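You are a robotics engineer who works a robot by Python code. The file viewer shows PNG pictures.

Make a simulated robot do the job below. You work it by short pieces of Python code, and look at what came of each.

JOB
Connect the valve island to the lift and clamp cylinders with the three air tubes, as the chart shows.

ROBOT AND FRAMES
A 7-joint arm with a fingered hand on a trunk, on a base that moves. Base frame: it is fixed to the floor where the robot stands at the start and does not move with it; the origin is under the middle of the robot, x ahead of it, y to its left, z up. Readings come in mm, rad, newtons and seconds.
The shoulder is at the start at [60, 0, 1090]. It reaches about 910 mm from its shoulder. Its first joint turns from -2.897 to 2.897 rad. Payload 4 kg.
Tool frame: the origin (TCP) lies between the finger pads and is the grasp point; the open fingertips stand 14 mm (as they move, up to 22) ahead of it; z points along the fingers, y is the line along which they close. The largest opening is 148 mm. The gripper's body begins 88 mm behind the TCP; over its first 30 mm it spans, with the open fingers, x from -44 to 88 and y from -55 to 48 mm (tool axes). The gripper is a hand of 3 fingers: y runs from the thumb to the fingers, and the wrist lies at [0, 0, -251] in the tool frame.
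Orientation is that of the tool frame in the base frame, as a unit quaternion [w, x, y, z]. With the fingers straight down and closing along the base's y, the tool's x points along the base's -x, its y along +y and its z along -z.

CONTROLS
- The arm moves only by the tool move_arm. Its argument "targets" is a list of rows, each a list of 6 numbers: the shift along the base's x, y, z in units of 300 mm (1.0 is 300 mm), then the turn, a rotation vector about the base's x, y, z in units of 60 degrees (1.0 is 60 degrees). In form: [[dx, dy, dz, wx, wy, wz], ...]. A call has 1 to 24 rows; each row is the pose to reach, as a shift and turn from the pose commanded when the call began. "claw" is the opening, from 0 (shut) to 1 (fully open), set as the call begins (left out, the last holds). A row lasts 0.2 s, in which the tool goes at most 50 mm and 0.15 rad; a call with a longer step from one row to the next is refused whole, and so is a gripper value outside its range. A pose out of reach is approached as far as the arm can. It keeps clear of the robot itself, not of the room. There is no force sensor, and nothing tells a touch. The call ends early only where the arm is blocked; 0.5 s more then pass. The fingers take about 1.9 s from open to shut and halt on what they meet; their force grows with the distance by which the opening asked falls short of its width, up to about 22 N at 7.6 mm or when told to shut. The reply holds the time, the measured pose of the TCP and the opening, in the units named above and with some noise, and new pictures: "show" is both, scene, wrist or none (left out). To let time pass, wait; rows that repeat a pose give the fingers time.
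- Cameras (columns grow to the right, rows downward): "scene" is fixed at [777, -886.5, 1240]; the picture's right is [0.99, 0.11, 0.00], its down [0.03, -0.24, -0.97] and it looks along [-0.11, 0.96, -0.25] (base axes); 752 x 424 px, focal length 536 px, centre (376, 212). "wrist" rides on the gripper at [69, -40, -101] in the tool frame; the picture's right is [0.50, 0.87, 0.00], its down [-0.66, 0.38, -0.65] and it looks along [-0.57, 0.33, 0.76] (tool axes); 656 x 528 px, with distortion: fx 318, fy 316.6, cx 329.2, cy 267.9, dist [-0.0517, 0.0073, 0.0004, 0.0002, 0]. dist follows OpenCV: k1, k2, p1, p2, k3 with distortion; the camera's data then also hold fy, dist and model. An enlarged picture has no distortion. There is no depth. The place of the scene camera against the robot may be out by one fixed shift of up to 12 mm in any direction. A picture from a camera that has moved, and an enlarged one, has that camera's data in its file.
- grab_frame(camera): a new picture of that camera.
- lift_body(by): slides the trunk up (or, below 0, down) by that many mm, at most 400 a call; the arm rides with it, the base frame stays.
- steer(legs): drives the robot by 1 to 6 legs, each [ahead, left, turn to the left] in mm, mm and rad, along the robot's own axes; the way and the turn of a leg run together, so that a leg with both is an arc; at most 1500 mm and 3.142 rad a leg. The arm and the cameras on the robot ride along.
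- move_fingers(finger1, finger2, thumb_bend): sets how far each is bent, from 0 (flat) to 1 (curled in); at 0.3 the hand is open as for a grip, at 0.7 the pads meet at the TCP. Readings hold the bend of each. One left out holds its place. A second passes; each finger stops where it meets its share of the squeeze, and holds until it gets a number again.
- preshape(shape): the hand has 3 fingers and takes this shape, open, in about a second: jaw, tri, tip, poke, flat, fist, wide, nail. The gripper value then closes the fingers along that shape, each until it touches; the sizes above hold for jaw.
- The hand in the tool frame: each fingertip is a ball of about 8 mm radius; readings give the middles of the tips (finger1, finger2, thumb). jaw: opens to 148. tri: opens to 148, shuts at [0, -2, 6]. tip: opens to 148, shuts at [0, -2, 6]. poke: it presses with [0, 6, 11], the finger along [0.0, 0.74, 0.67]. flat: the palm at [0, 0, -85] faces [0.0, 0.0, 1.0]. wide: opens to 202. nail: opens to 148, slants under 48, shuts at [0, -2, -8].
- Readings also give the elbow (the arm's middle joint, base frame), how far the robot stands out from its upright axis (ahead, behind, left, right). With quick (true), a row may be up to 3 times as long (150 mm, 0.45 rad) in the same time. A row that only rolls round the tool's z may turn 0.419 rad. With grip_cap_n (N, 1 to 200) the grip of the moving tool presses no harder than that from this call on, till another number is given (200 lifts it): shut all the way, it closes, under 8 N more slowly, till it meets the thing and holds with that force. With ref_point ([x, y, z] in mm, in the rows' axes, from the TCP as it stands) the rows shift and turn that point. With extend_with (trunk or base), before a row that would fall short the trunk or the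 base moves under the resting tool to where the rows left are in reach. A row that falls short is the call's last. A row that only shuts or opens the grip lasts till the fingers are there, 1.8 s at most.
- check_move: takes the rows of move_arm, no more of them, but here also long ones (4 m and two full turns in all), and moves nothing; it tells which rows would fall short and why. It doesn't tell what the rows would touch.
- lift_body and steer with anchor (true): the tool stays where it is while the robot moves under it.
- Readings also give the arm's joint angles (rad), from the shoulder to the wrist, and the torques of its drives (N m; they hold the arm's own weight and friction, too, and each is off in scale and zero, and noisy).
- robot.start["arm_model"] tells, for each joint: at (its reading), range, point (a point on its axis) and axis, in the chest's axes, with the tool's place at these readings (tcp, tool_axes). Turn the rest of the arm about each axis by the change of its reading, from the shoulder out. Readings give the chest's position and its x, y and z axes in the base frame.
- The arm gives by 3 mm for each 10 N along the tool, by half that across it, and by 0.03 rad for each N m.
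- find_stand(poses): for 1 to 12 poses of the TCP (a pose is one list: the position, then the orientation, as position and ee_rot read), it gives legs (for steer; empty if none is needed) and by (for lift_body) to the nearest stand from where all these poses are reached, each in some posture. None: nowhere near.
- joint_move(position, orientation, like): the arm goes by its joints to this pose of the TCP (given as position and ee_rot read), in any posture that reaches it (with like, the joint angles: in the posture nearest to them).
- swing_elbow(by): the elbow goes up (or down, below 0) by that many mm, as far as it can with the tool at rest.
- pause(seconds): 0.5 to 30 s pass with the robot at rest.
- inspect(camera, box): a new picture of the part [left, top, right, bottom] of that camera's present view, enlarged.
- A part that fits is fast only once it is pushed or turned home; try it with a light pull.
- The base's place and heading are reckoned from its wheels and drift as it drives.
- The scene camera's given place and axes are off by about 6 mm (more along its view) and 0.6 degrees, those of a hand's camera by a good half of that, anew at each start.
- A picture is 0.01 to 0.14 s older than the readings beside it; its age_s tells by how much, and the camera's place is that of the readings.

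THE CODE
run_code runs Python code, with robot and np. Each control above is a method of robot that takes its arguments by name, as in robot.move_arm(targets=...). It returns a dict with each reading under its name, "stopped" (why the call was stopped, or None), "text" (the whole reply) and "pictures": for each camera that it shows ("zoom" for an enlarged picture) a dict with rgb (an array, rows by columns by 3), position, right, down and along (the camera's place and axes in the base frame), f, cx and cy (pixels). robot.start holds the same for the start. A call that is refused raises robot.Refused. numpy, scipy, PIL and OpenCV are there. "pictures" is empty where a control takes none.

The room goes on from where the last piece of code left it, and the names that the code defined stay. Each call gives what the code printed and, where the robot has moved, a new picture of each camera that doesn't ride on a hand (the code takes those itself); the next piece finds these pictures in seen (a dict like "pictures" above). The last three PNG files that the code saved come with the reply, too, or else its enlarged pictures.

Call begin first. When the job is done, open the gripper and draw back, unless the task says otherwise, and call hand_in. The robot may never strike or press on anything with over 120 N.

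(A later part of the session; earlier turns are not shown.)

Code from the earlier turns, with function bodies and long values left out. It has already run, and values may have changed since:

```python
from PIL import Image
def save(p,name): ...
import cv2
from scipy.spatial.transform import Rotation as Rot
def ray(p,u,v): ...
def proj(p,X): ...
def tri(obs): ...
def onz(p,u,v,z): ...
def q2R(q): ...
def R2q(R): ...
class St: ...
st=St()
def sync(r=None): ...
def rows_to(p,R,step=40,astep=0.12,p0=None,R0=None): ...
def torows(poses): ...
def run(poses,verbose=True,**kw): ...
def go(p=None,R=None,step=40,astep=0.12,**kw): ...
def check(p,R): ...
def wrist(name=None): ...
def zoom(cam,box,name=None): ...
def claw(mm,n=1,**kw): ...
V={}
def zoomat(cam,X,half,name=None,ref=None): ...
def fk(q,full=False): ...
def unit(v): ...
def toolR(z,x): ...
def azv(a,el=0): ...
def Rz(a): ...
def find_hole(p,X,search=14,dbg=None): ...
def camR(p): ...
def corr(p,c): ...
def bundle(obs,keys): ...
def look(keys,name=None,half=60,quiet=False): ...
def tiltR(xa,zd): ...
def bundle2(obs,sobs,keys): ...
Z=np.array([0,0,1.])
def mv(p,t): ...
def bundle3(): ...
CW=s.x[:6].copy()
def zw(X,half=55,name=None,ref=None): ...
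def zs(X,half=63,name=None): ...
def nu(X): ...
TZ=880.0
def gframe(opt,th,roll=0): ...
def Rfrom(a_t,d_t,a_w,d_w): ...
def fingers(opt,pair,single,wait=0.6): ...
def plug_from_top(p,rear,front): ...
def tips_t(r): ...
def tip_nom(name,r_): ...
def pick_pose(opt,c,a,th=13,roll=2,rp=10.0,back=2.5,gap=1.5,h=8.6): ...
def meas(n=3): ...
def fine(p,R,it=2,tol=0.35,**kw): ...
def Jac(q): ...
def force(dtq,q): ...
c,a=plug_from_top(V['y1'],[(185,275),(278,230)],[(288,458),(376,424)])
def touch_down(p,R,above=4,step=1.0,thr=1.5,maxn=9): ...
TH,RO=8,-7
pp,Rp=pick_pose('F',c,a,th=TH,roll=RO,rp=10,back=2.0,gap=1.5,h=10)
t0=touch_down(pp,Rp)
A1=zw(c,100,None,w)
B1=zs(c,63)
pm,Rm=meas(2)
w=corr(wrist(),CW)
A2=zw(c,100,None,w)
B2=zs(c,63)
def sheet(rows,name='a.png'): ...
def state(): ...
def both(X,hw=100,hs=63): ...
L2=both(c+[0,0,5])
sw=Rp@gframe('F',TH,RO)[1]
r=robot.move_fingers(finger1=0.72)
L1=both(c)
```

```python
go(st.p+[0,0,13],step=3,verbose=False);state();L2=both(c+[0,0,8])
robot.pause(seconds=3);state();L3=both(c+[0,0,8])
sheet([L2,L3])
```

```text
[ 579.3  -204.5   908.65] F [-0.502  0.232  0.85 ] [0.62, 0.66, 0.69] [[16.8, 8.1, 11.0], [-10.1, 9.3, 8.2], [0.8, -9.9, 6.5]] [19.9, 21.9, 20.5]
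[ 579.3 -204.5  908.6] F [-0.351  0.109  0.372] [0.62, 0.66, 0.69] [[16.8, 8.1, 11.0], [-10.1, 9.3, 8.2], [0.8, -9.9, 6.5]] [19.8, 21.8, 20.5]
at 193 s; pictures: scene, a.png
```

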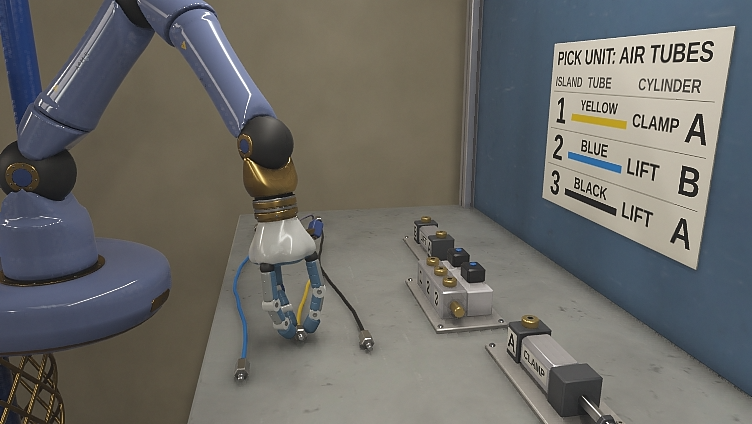

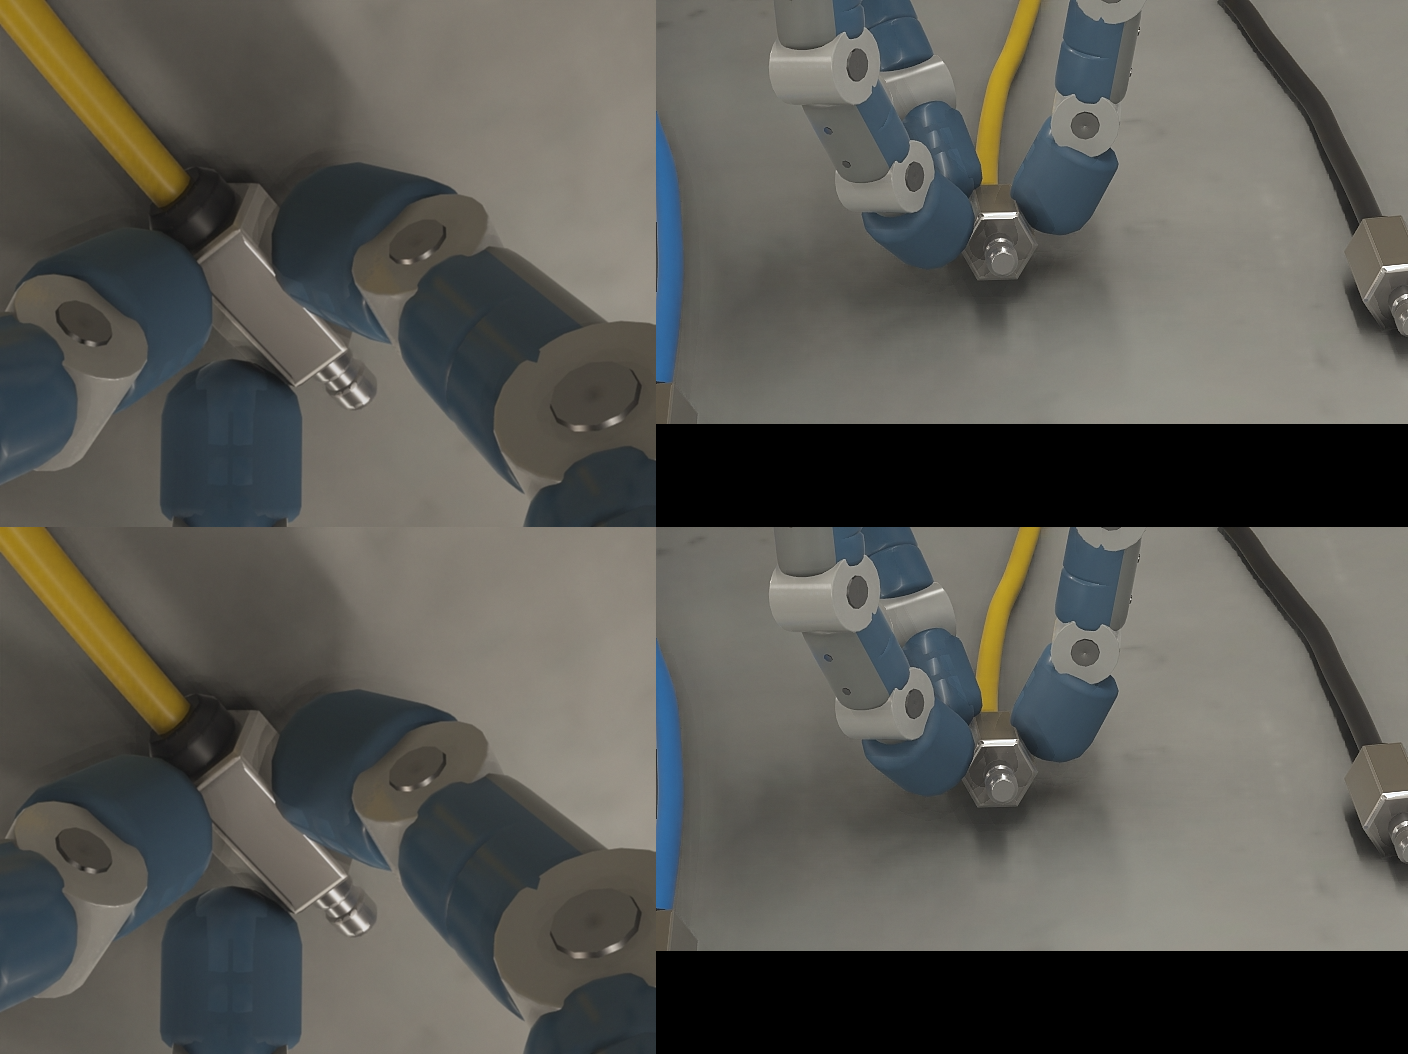

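```python
go(st.p+[0,0,25],step=5,verbose=False);state();L2=both(c+[0,0,32])
sheet([L2,[wrist(),zs(c+[-20,100,20],150)]])
```

```text
[ 579.95 -203.9   932.1 ] F [-1.546  0.407  2.151] [0.66, 0.69, 0.69] [[12.3, 4.8, 9.1], [-7.7, 4.3, 5.1], [0.8, -9.9, 6.5]] [44.4, 47.6, 44.0]
at 195 s; pictures: scene, a.png
```

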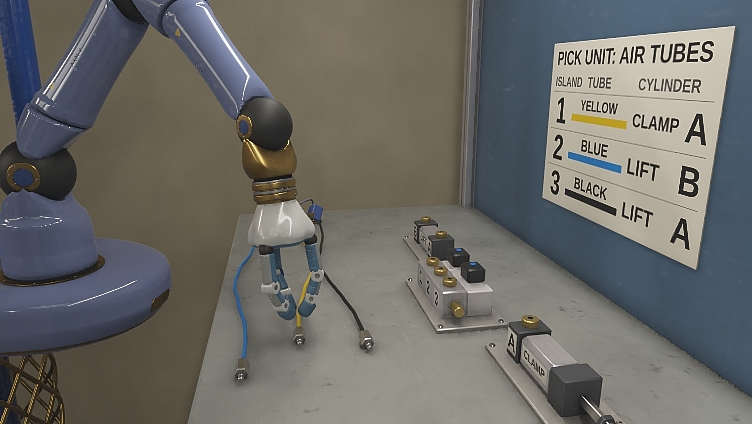

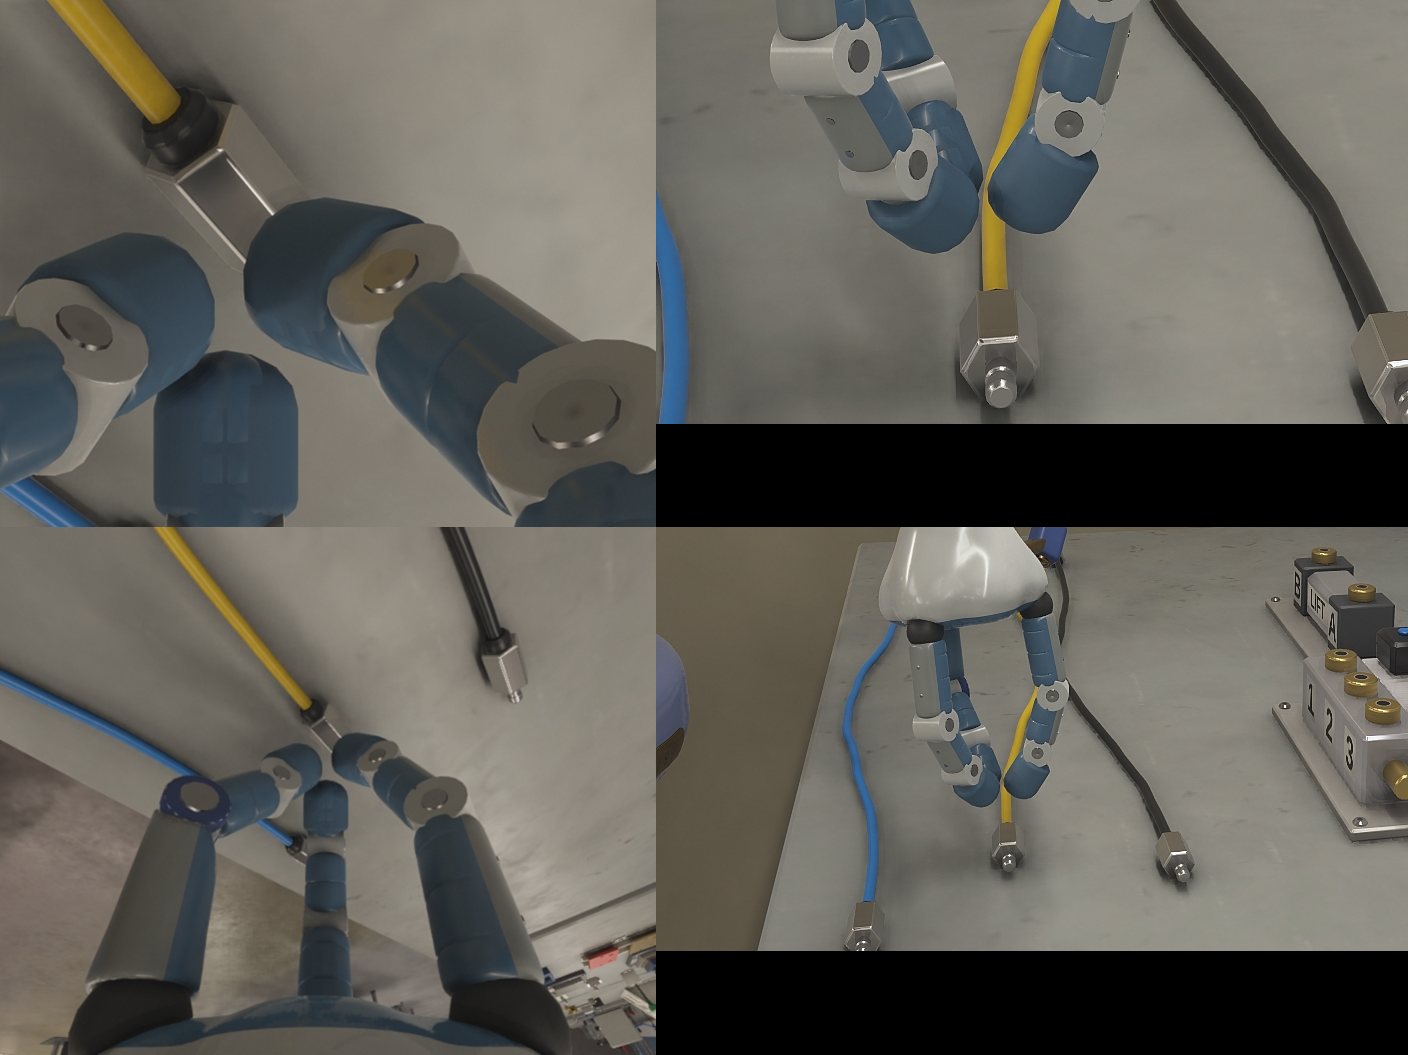

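```python
def pr(r,tag=''): print(tag,r['time_s'],r['shape'],r['opening'],r['bend'],r['fingertips'])
pr(robot.pause(seconds=2),'wait')
go(st.p+[0,0,40],verbose=False)
pr(robot.move_fingers(finger1=0.5),'open f1')
pr(robot.move_fingers(finger1=0.72),'f1 .72');pr(robot.pause(seconds=1))
pr(robot.preshape(shape='nail'),'nail')
pr(claw(48),'48');pr(claw(10),'10');pr(robot.pause(seconds=1))
A=zs(st.p+[0,0,10],63)
pr(robot.move_fingers(finger1=0.5),'f1 .5');pr(robot.pause(seconds=1))
B=zs(st.p+[0,0,10],63)
r=robot.move_arm(targets=[[0,0,0.001,0,0,0]],claw=0.06);pr(r,'claw');st.p=st.p+[0,0,.3]
pr(robot.pause(seconds=1))
C=zs(st.p+[0,0,10],63)
sheet([[A,B],[C,wrist()]])
```

```text
wait 197.5 fingers 5.0 [0.66, 0.69, 0.69] [[12.3, 4.8, 9.1], [-7.7, 4.3, 5.1], [0.8, -9.9, 6.5]]
open f1 199.4 fingers 30.1 [0.53, 0.69, 0.69] [[33.2, 19.0, 5.3], [-7.7, 4.3, 5.1], [0.8, -9.9, 6.5]]
f1 .72 200.7 fingers 1.1 [0.7, 0.69, 0.69] [[6.4, 3.5, 4.1], [-7.7, 4.3, 5.1], [0.8, -9.9, 6.5]]
 201.7 fingers 0.0 [0.71, 0.69, 0.69] [[6.1, 3.1, 3.6], [-8.4, 5.7, 6.9], [0.8, -9.9, 6.5]]
nail 202.6 nail 141.1 [0.31, 0.3, 0.32] [[69.5, 40.3, 6.9], [-70.2, 41.5, 6.9], [0.4, -80.9, 6.9]]
48 205.0 nail 48.5 [0.61, 0.61, 0.49] [[26.9, 16.1, -7.7], [-27.4, 16.4, -8.6], [-0.2, -33.0, -6.6]]
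10 206.6 nail 9.2 [0.73, 0.73, 0.61] [[9.9, 6.0, -9.2], [-10.5, 6.1, -9.3], [0.1, -12.2, -7.6]]
 207.6 nail 9.3 [0.72, 0.72, 0.61] [[10.6, 6.0, -8.0], [-10.3, 7.7, -7.9], [-0.1, -12.4, -7.8]]
f1 .5 208.9 fingers 37.9 [0.51, 0.72, 0.62] [[37.7, 21.9, 5.6], [-10.3, 7.7, -7.9], [-0.1, -12.4, -7.8]]
 209.9 fingers 39.2 [0.5, 0.72, 0.62] [[40.0, 21.8, 6.3], [-10.3, 7.7, -7.9], [-0.1, -12.4, -7.8]]
claw 211.4 nail 7.9 [0.73, 0.73, 0.62] [[11.2, 5.9, -7.4], [-8.9, 4.9, -8.5], [0.0, -10.6, -7.9]]
 212.4 nail 8.4 [0.73, 0.73, 0.61] [[11.2, 5.9, -7.4], [-10.9, 5.8, -7.7], [-0.3, -12.1, -8.5]]
at 212 s; pictures: scene, a.png
```

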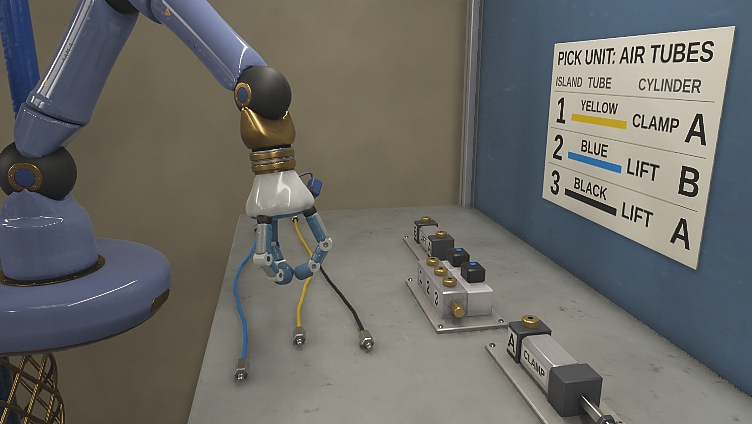

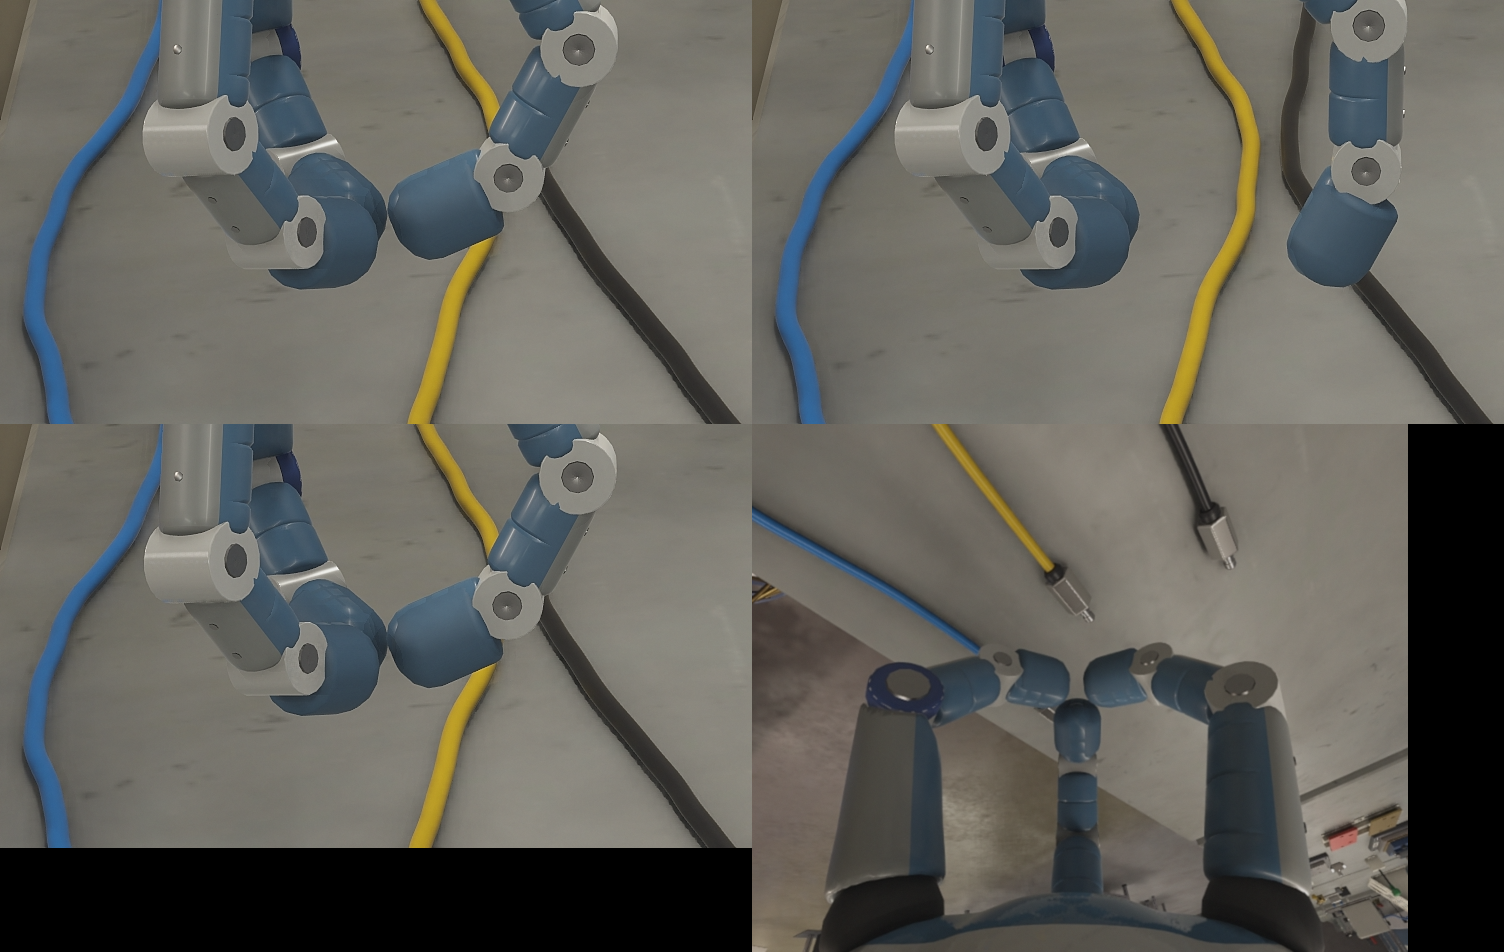

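```python
robot.preshape(shape='jaw');fingers('F',0.69,0.50)
go(st.p-[0,0,40],verbose=False);robot.pause(seconds=0.5)
w=corr(wrist(),CW);V['y1']=zw(c+[-6,0,0],60,'a.png',w);V['ys']=zs(c,63,'b.png')
```

```text
bend [0.49, 0.68, 0.69] tips [[40.3, 23.0, 5.9], [-10.4, 5.3, 7.3], [0.5, -10.0, 6.0]]
at 216 s; pictures: scene, a.png, b.png
```

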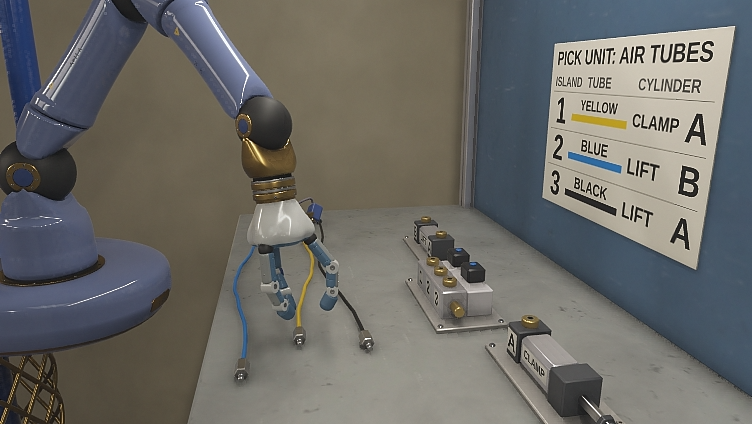

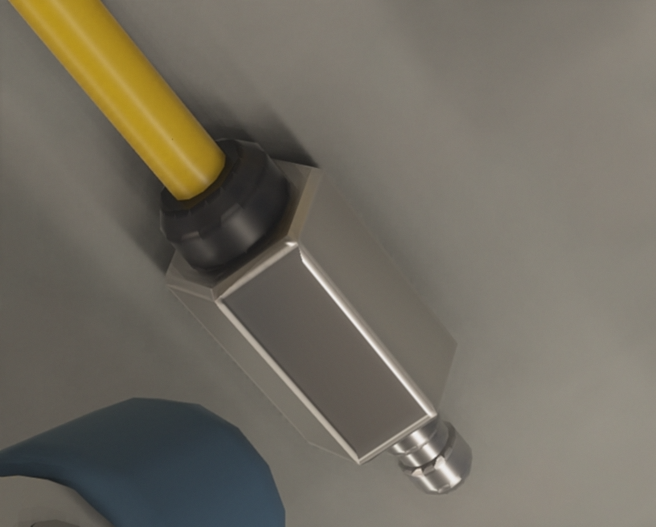

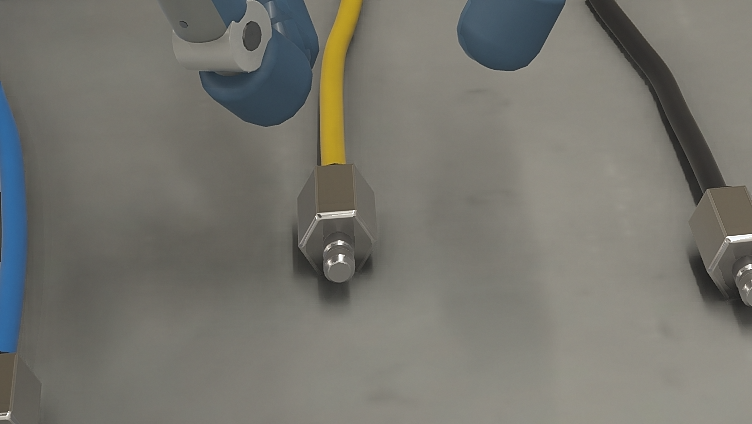

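```python
c,a=plug_from_top(V['y1'],[(215,301),(297,238)],[(360,464),(437,416)])
plug_from_top(V['ys'],[(315,166),(353,165)],[(317,215),(356,213)])
TH,RO=0,-8
pp,Rp=pick_pose('F',c,a,th=TH,roll=RO,rp=10.5,back=0,gap=0.5,h=9.5)
go(pp+[0,0,25],Rp,verbose=False)
t0=touch_down(pp,Rp,thr=2.5)
r=robot.move_fingers(finger1=0.595);state()
r=robot.move_fingers(finger1=0.72);state();L=[both(c)]
def rot_about(X,axis,deg,**kw):
    Q=Rot.from_rotvec(unit(axis)*np.radians(deg)).as_matrix()
    return go(X+Q@(st.p-X),Q@st.R,verbose=False,**kw)
piv=st.p+st.R@(tip_nom('finger2',10)+tip_nom('thumb_bend',10))/2
sw=Rp@gframe('F',TH,RO)[1]
axr=np.cross(-sw,Z)   # raises the single finger
for i in range(2):
    rot_about(piv,axr,3,astep=0.02);state();L.append(both(c))
sheet(L)
```

```text
plug c [ 586.832 -208.84   888.   ] az -74.3 len 24.7 w 9.4 9.0
plug c [ 587.074 -209.649  888.   ] az -73.9 len 24.9 w 9.1 9.0
tip heights [9.5, 9.5, 14.3, 16.4]
fine [ 574.9 -214.   900.2] err [ 0.909 -1.56   0.028] rot err [-0.004 -0.098  0.114] q [-0.054, 0.553, -0.469, 1.911, 0.527, 0.677, 0.028]
touch [ 573.05 -213.9   896.55] [-0.941 -1.46   0.378] [-0.27  -0.16   4.132] [17.3, 9.3, 9.5]
[ 574.1 -213.7  895.8] F [ 0.262 -0.651  3.814] [0.59, 0.68, 0.67] [[25.9, 14.1, 5.9], [-9.7, 5.8, 6.5], [-0.1, -11.2, 5.8]] [14.1, 8.6, 9.2]
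[ 573.1  -213.2   899.05] F [-2.163  0.562  8.988] [0.6, 0.69, 0.7] [[21.0, 13.6, 9.6], [-6.9, 6.8, 6.8], [-0.2, -5.9, 7.5]] [13.1, 11.9, 11.2]
[ 572.95 -213.25  897.75] F [-0.566 -0.457  7.485] [0.62, 0.68, 0.68] [[18.3, 11.1, 9.7], [-12.0, 0.8, 7.0], [-0.1, -12.6, 6.5]] [12.4, 8.9, 10.2]
[ 572.5 -214.6  898.4] F [-1.015 -0.57  10.514] [0.61, 0.69, 0.7] [[18.1, 11.4, 10.7], [-9.8, 3.7, 6.0], [-0.4, -9.1, 7.2]] [13.3, 11.0, 10.2]
at 239 s; pictures: scene, a.png
```

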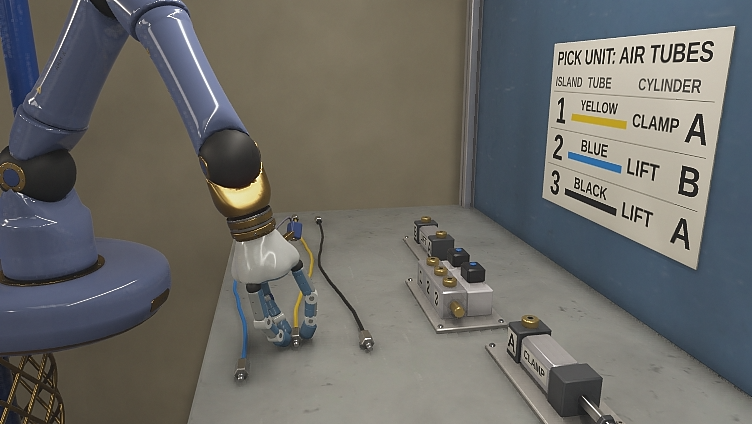

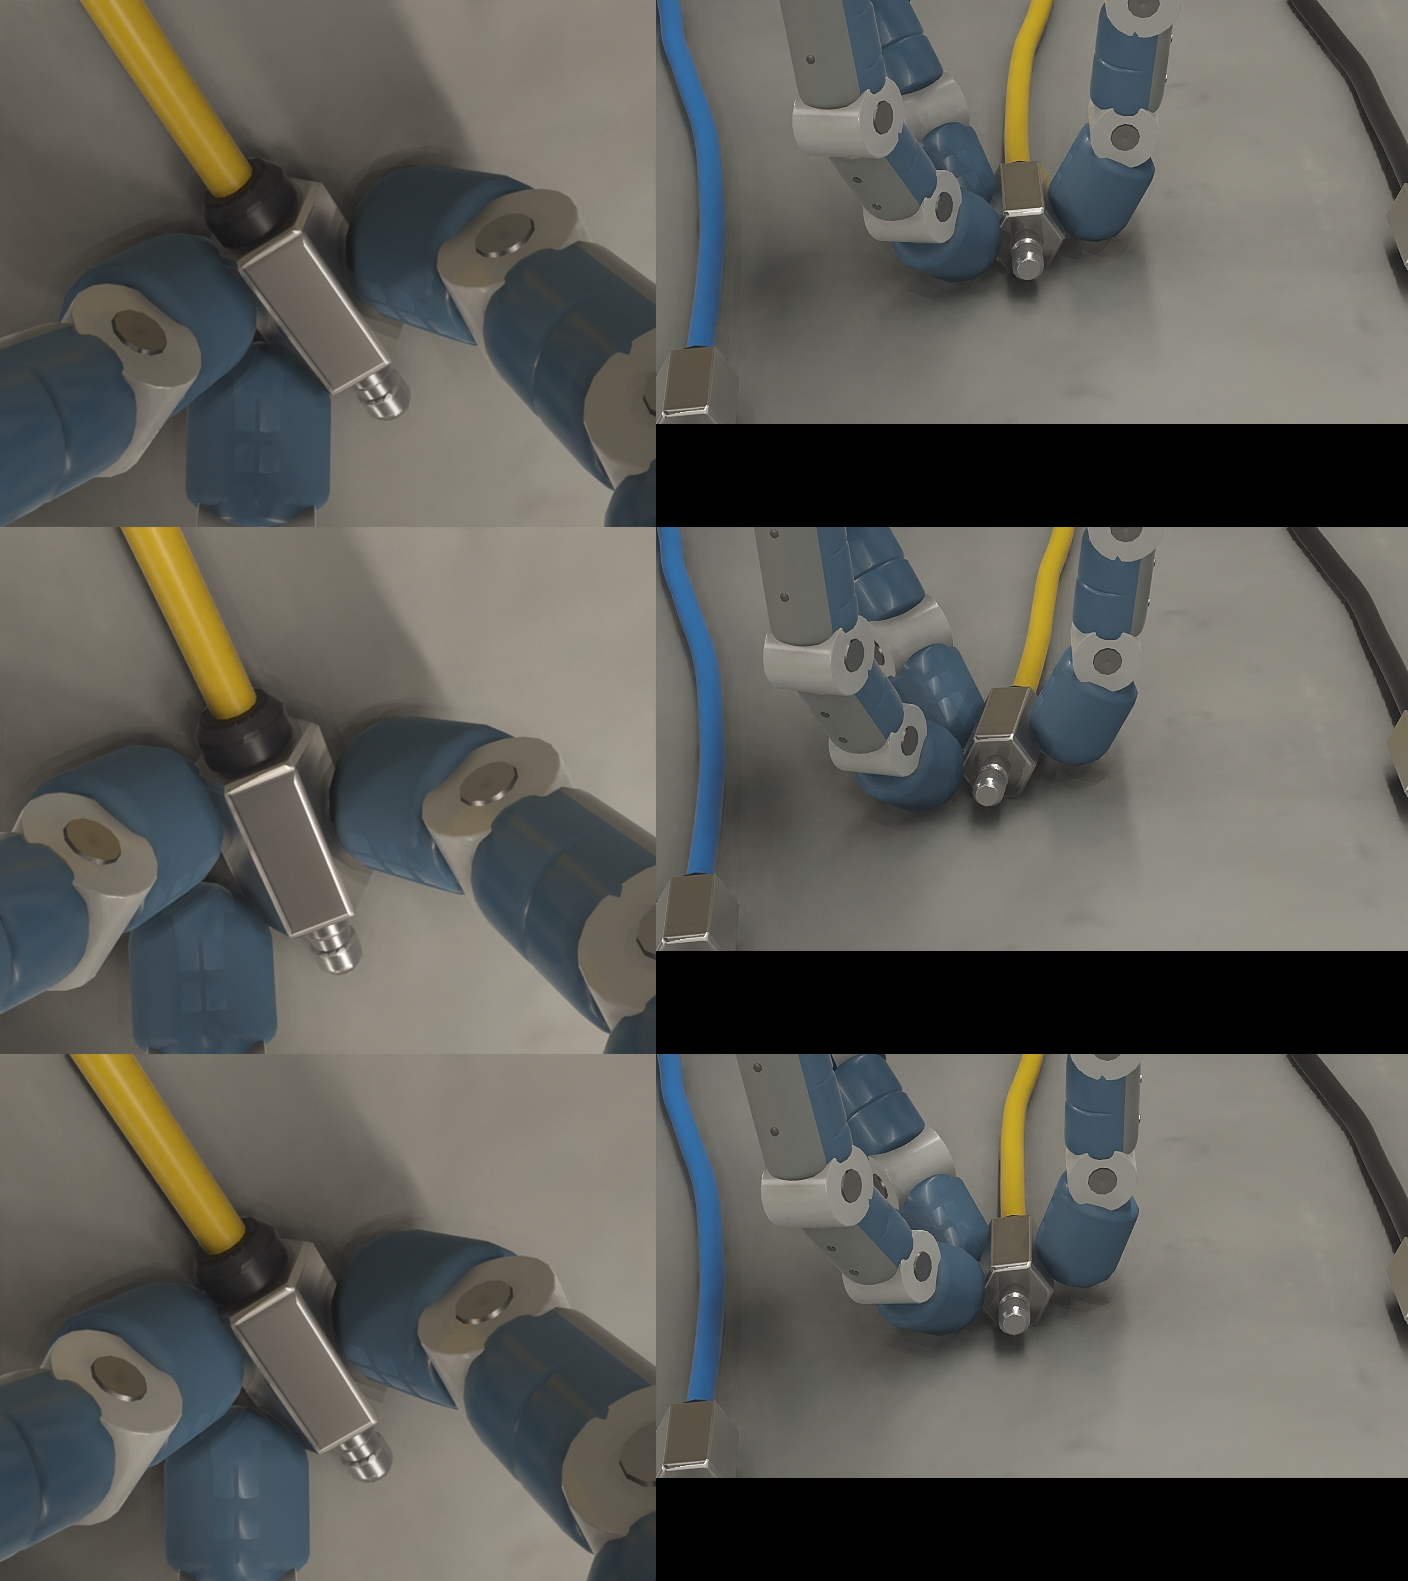

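```python
for i in range(3): pr(robot.pause(seconds=0.5))
L=[]
for i in range(4):
    go(st.p+[0,0,3],verbose=False);state();pr(robot.pause(seconds=0.5));L.append(zs(c,63))
sheet([L[:2],L[2:]])
```

```text
239.2 fingers 13.2 [0.61, 0.69, 0.7] [[18.3, 12.5, 10.7], [-9.8, 3.7, 6.0], [-0.4, -9.1, 7.2]]
 239.8 fingers 13.2 [0.61, 0.69, 0.7] [[18.3, 12.5, 10.7], [-9.8, 3.7, 6.0], [-0.4, -9.1, 7.2]]
 240.3 fingers 13.2 [0.61, 0.69, 0.7] [[18.3, 12.5, 10.7], [-9.8, 3.7, 6.0], [-0.4, -9.1, 7.2]]
[ 573.1 -213.2  900.3] F [-0.815 -0.321  4.653] [0.61, 0.68, 0.68] [[18.2, 10.8, 10.7], [-9.8, 5.8, 6.8], [0.2, -11.0, 4.6]] [15.1, 12.4, 14.5]
 242.3 fingers 12.5 [0.62, 0.7, 0.7] [[16.9, 11.4, 9.9], [-9.2, 2.3, 6.2], [0.3, -10.0, 7.0]]
[ 573.5  -212.    901.95] F [-0.608 -0.726  2.554] [0.62, 0.67, 0.68] [[19.2, 9.8, 10.1], [-8.4, 9.6, 7.2], [0.0, -10.3, 4.7]] [17.4, 14.4, 16.1]
 244.5 fingers 12.1 [0.62, 0.67, 0.68] [[19.2, 9.8, 10.1], [-8.4, 9.6, 7.2], [0.0, -10.3, 4.7]]
[ 572.9 -213.8  904.4] F [-1.155 -0.213  1.824] [0.62, 0.67, 0.68] [[17.4, 9.0, 9.8], [-8.4, 9.6, 7.2], [-0.2, -10.5, 5.2]] [19.6, 16.9, 18.0]
 246.5 fingers 12.3 [0.62, 0.67, 0.68] [[17.4, 9.0, 9.8], [-8.4, 9.6, 7.2], [-0.2, -10.5, 5.2]]
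[ 573.4  -214.45  909.55] F [-1.295  0.349  6.763] [0.69, 0.69, 0.69] [[6.7, 4.9, 7.2], [-8.0, 6.2, 6.2], [0.1, -10.1, 6.1]] [24.6, 22.7, 22.4]
 249.0 fingers 1.4 [0.69, 0.69, 0.69] [[6.7, 4.9, 7.2], [-8.3, 5.7, 5.9], [0.1, -10.1, 6.1]]
at 249 s; pictures: scene, a.png
```

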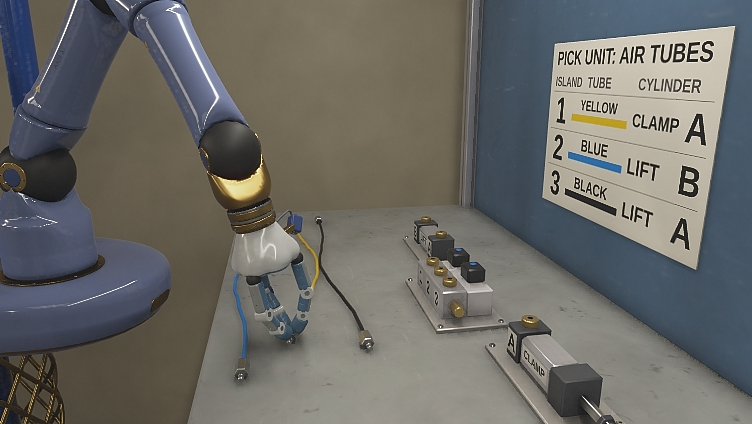

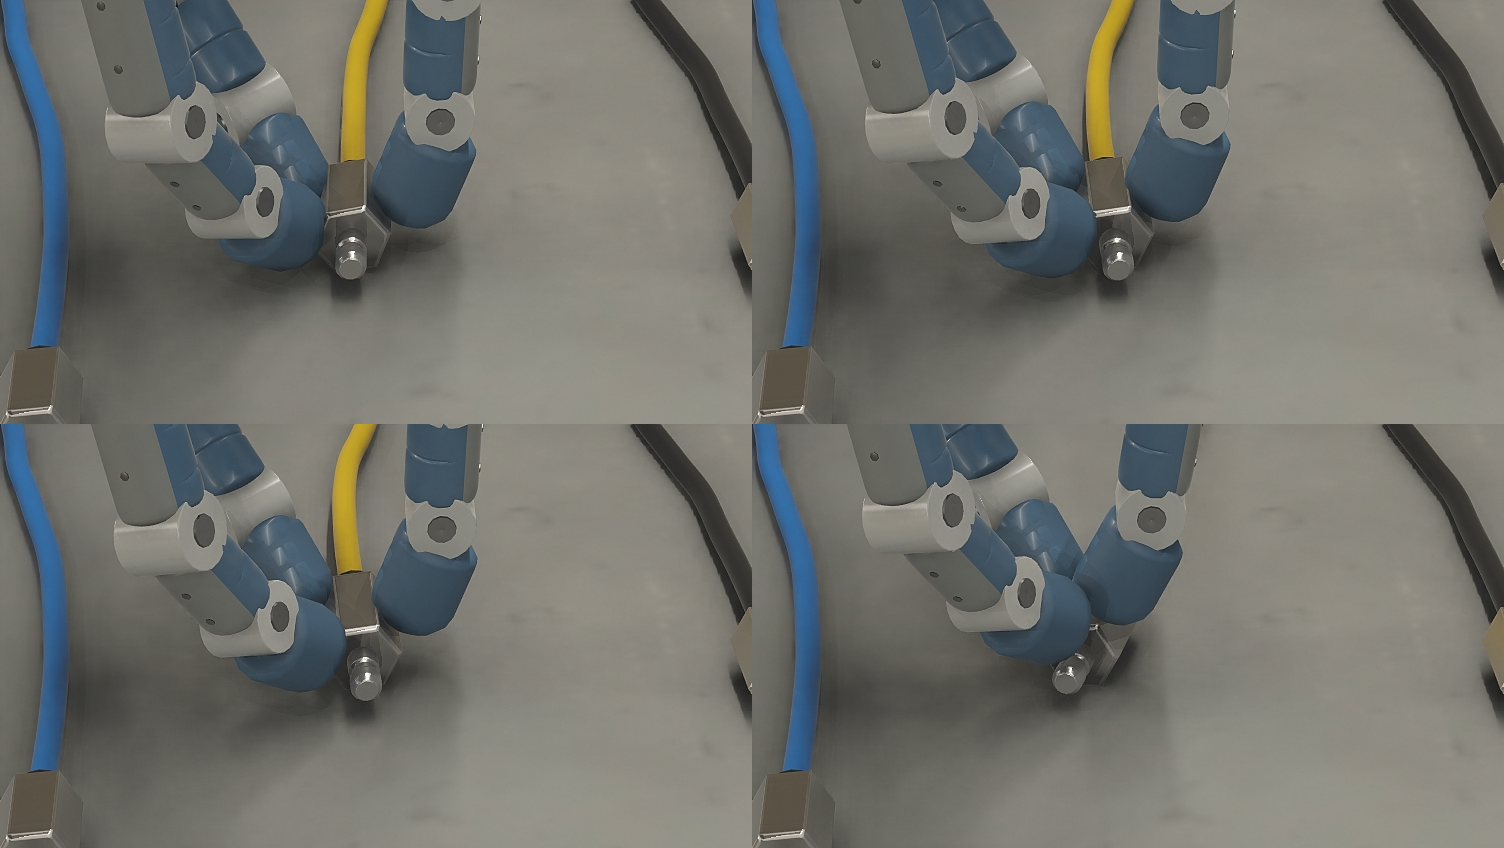

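```python
robot.move_fingers(finger1=0.6)
go(st.p+[0,0,35],step=10,verbose=False)
go(st.p+[0,0,10],Rfrom(azv(120),Z,a,-Z),verbose=False)
robot.preshape(shape='nail');claw(44);robot.pause(seconds=0.5)
w=corr(wrist(),CW);V['y1']=zw(c+[-3,0,0],60,'a.png',w);V['ys']=zs(c,63,'b.png')
```

```text
at 257 s; pictures: scene, a.png, b.png
```

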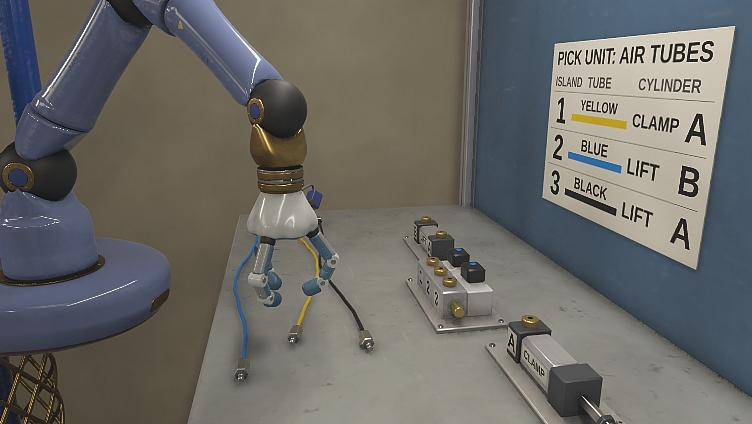

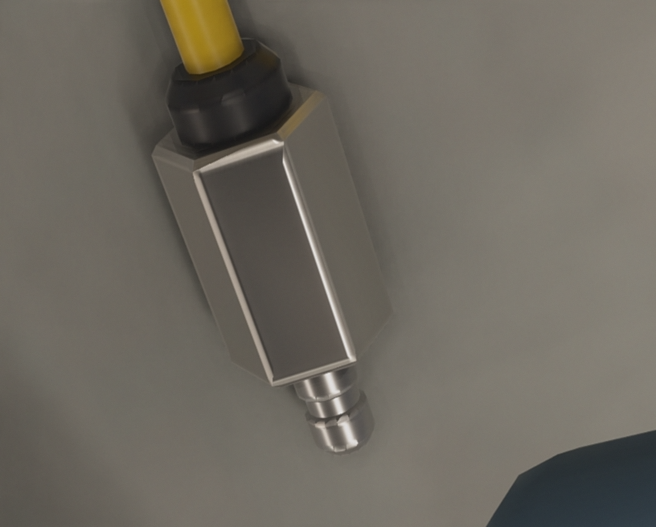

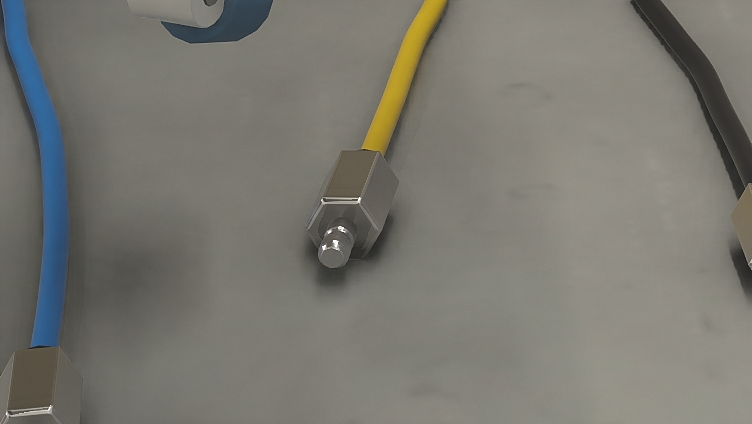

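```python
c,a=plug_from_top(V['y1'],[(194,171),(285,138)],[(273,386),(358,363)])
plug_from_top(V['ys'],[(341,151),(378,151)],[(321,201),(359,201)])
Rp=Rfrom(azv(270),Z,a,-Z)
pp=c-a*2-Rp@[0,9,0];pp[2]=TZ+12-8
go(st.p+[0,0,10],Rp,verbose=False);go(pp+[0,0,30],Rp,verbose=False)
t0=touch_down(pp,Rp,above=6,thr=1.5,maxn=10)
print(st.tips)
L=[both(c)];sheet(L)
```

```text
plug c [ 579.696 -204.176  888.   ] az -85.6 len 24.8 w 9.3 9.3
plug c [ 579.673 -206.573  888.   ] az -85.1 len 25.6 w 8.9 8.9
fine [ 580.9 -211.3  891.1] err [ 0.669 -0.144  1.1  ] rot err [ 0.233 -0.106  0.209] q [0.243, 0.6, -0.033, 1.766, 0.03, 0.773, -1.943]
touch [ 581.65 -210.35  879.75] [ 1.419  0.806 -4.25 ] [ 0.411 -0.167  0.163] [8.0, 7.9, 7.2]
[[ 26.6  15.2  -8.2]
 [-26.5  14.9  -8. ]
 [  0.2 -29.5  -7.6]]
at 281 s; pictures: scene, a.png
```

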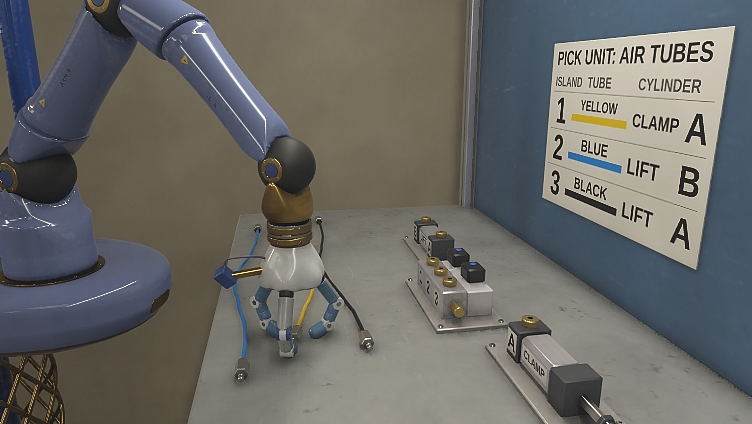

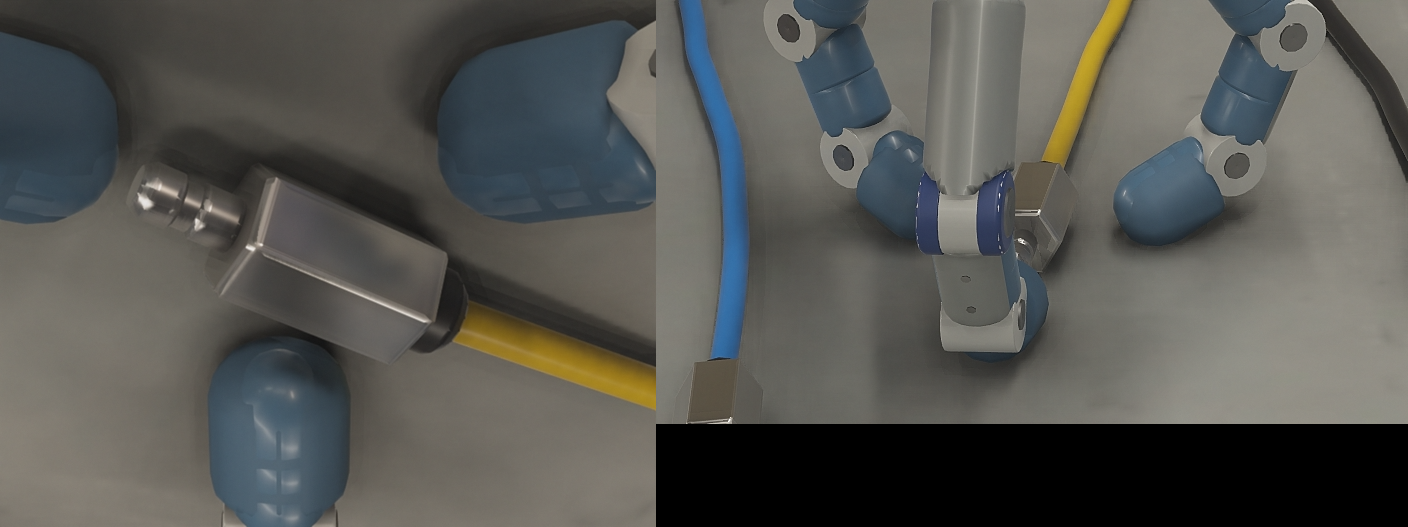

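```python
for i in range(8):
    go(st.p-[0,0,1],verbose=False);pm,Rm=state()
    if force(st.tq-t0,st.r['joint angles'])[2]>2: break
L=[both(c)]
z=L[0][1];im=z['rgb'].copy()
for t in st.tips:
    uv=proj(z,pm+Rm@t)[0];cv2.circle(im,(int(uv[0]),int(uv[1])),3,(0,255,0),-1)
z=L[0][0];im2=z['rgb'].copy()
for t in st.tips:
    uv=proj(z,pm+Rm@t)[0];cv2.circle(im2,(int(uv[0]),int(uv[1])),3,(0,255,0),-1)
sheet([[im2,im]])
```

```text
[ 581.7  -210.05  879.65] F [0.597 0.439 1.948] [0.62, 0.62, 0.51] [[25.5, 15.2, -7.4], [-25.8, 15.5, -8.3], [0.2, -29.5, -7.6]] [7.1, 8.1, 7.1]
[ 581.5  -210.5   879.35] F [-0.374  0.754  5.793] [0.62, 0.62, 0.51] [[26.0, 14.8, -8.6], [-26.0, 14.6, -8.8], [0.2, -29.5, -7.6]] [7.9, 8.3, 6.8]
at 284 s; pictures: scene, a.png
```

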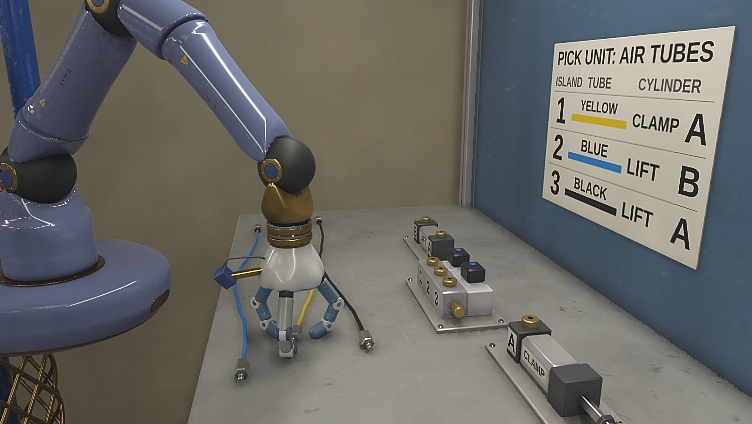

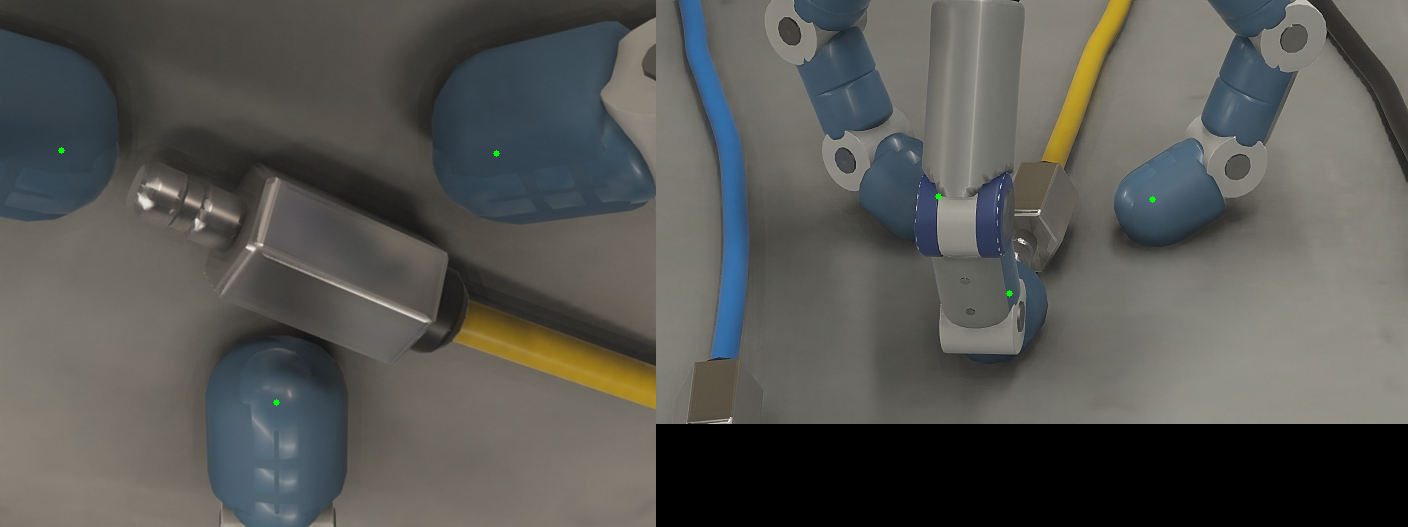

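```python
go(st.p+[0,0,1.2],verbose=False);state()
r=claw(0,grip_cap_n=6);pr(r);state();L=[both(c)]
go(st.p+[0,0,16],step=8,verbose=False);state();L.append(both(c+[0,0,12]));sheet(L)
```

```text
[ 581.9  -210.45  879.9 ] F [ 1.135 -0.102  3.583] [0.62, 0.62, 0.51] [[26.3, 14.9, -7.6], [-25.8, 14.8, -7.6], [0.2, -29.5, -7.6]] [7.5, 7.6, 7.4]
 286.9 nail 27.3 [0.7, 0.7, 0.53] [[16.5, 9.1, -7.9], [-14.1, 8.8, -7.8], [0.4, -26.3, -8.6]]
[ 581.4  -211.65  879.5 ] F [ 0.609 -1.048  0.596] [0.71, 0.71, 0.55] [[14.8, 9.0, -9.3], [-13.4, 8.2, -9.4], [-0.8, -21.9, -8.6]] [8.8, 8.9, 8.1]
[ 581.85 -211.    894.3 ] F [-0.265 -0.163  0.149] [0.71, 0.71, 0.55] [[15.4, 9.7, -8.8], [-13.4, 8.2, -9.4], [-0.2, -22.3, -8.8]] [23.1, 23.7, 23.1]
at 290 s; pictures: scene, a.png
```

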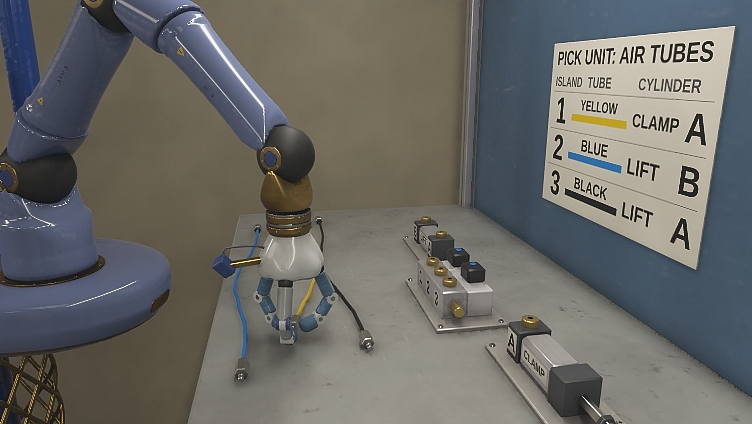

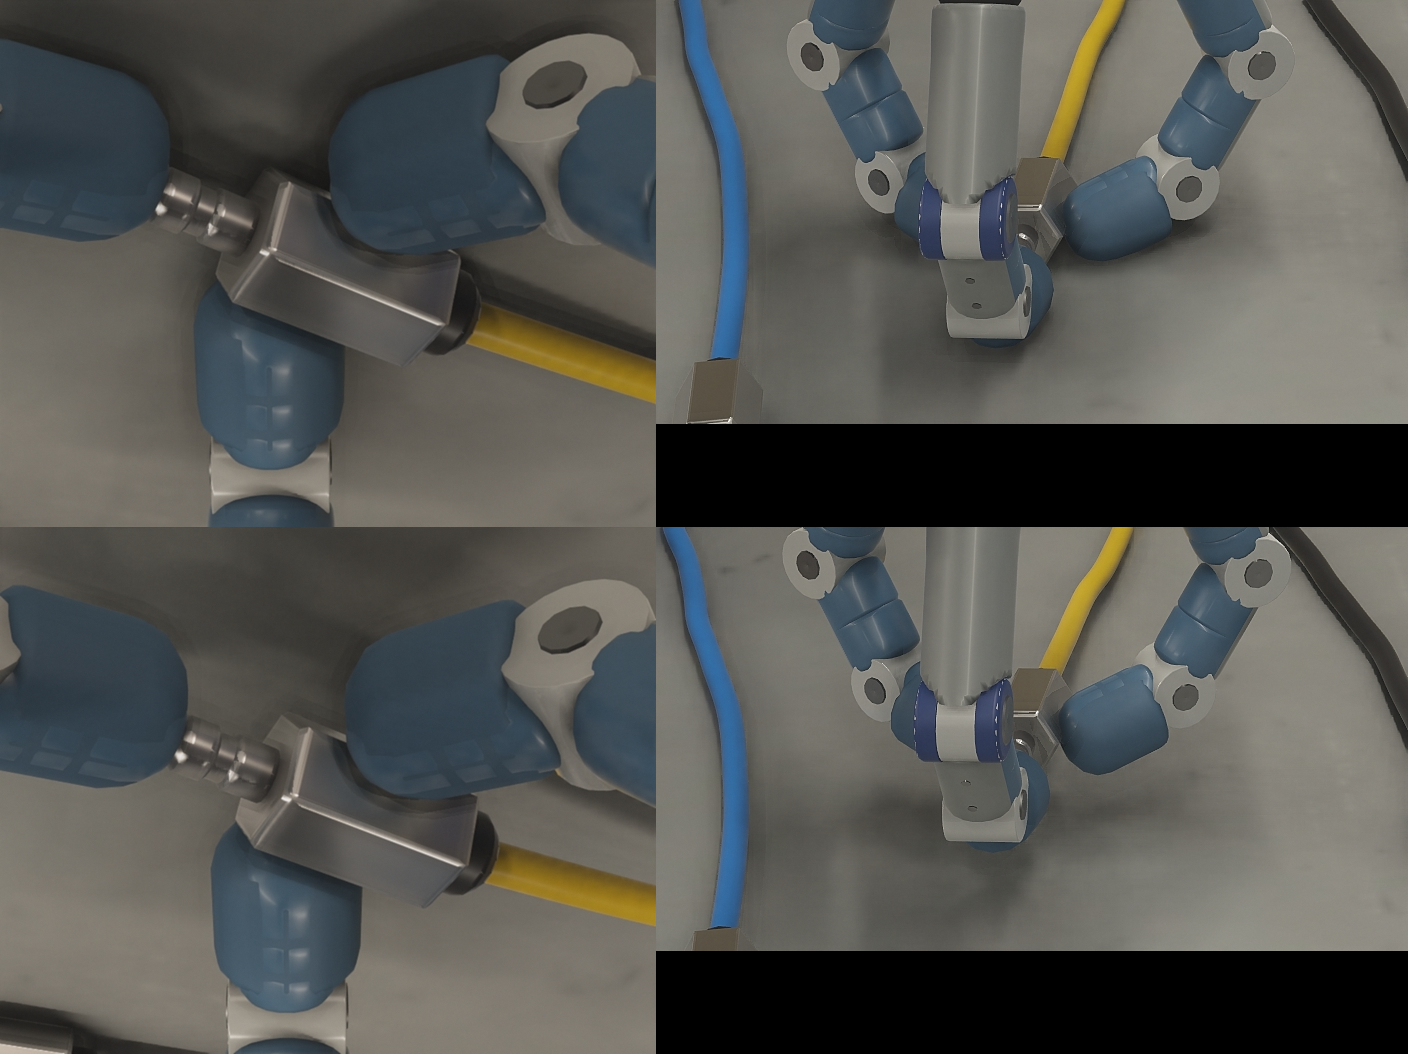

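```python
go(st.p+[0,0,14],step=8,verbose=False);state();L=[both(c+[0,0,26])]
pr(robot.move_fingers(thumb_bend=0.45));state();L.append(both(c+[0,0,26]))
L.append([wrist(),zs(c+[-20,100,20],130)]);sheet(L)
```

```text
[ 580.25 -210.55  907.9 ] F [-0.512  0.097  0.35 ] [0.71, 0.71, 0.55] [[15.4, 9.7, -8.8], [-13.4, 8.2, -9.4], [-0.2, -22.3, -8.8]] [36.7, 37.3, 36.7]
 292.3 fingers 32.4 [0.7, 0.71, 0.44] [[15.9, 8.7, -9.6], [-15.0, 8.4, -7.7], [0.0, -36.3, -4.6]]
[ 580.2 -210.6  907.9] F [-0.519  0.059  0.244] [0.7, 0.71, 0.43] [[15.7, 8.7, -8.1], [-15.0, 8.4, -7.7], [0.3, -36.8, -3.6]] [36.0, 35.6, 31.4]
at 293 s; pictures: scene, a.png
```

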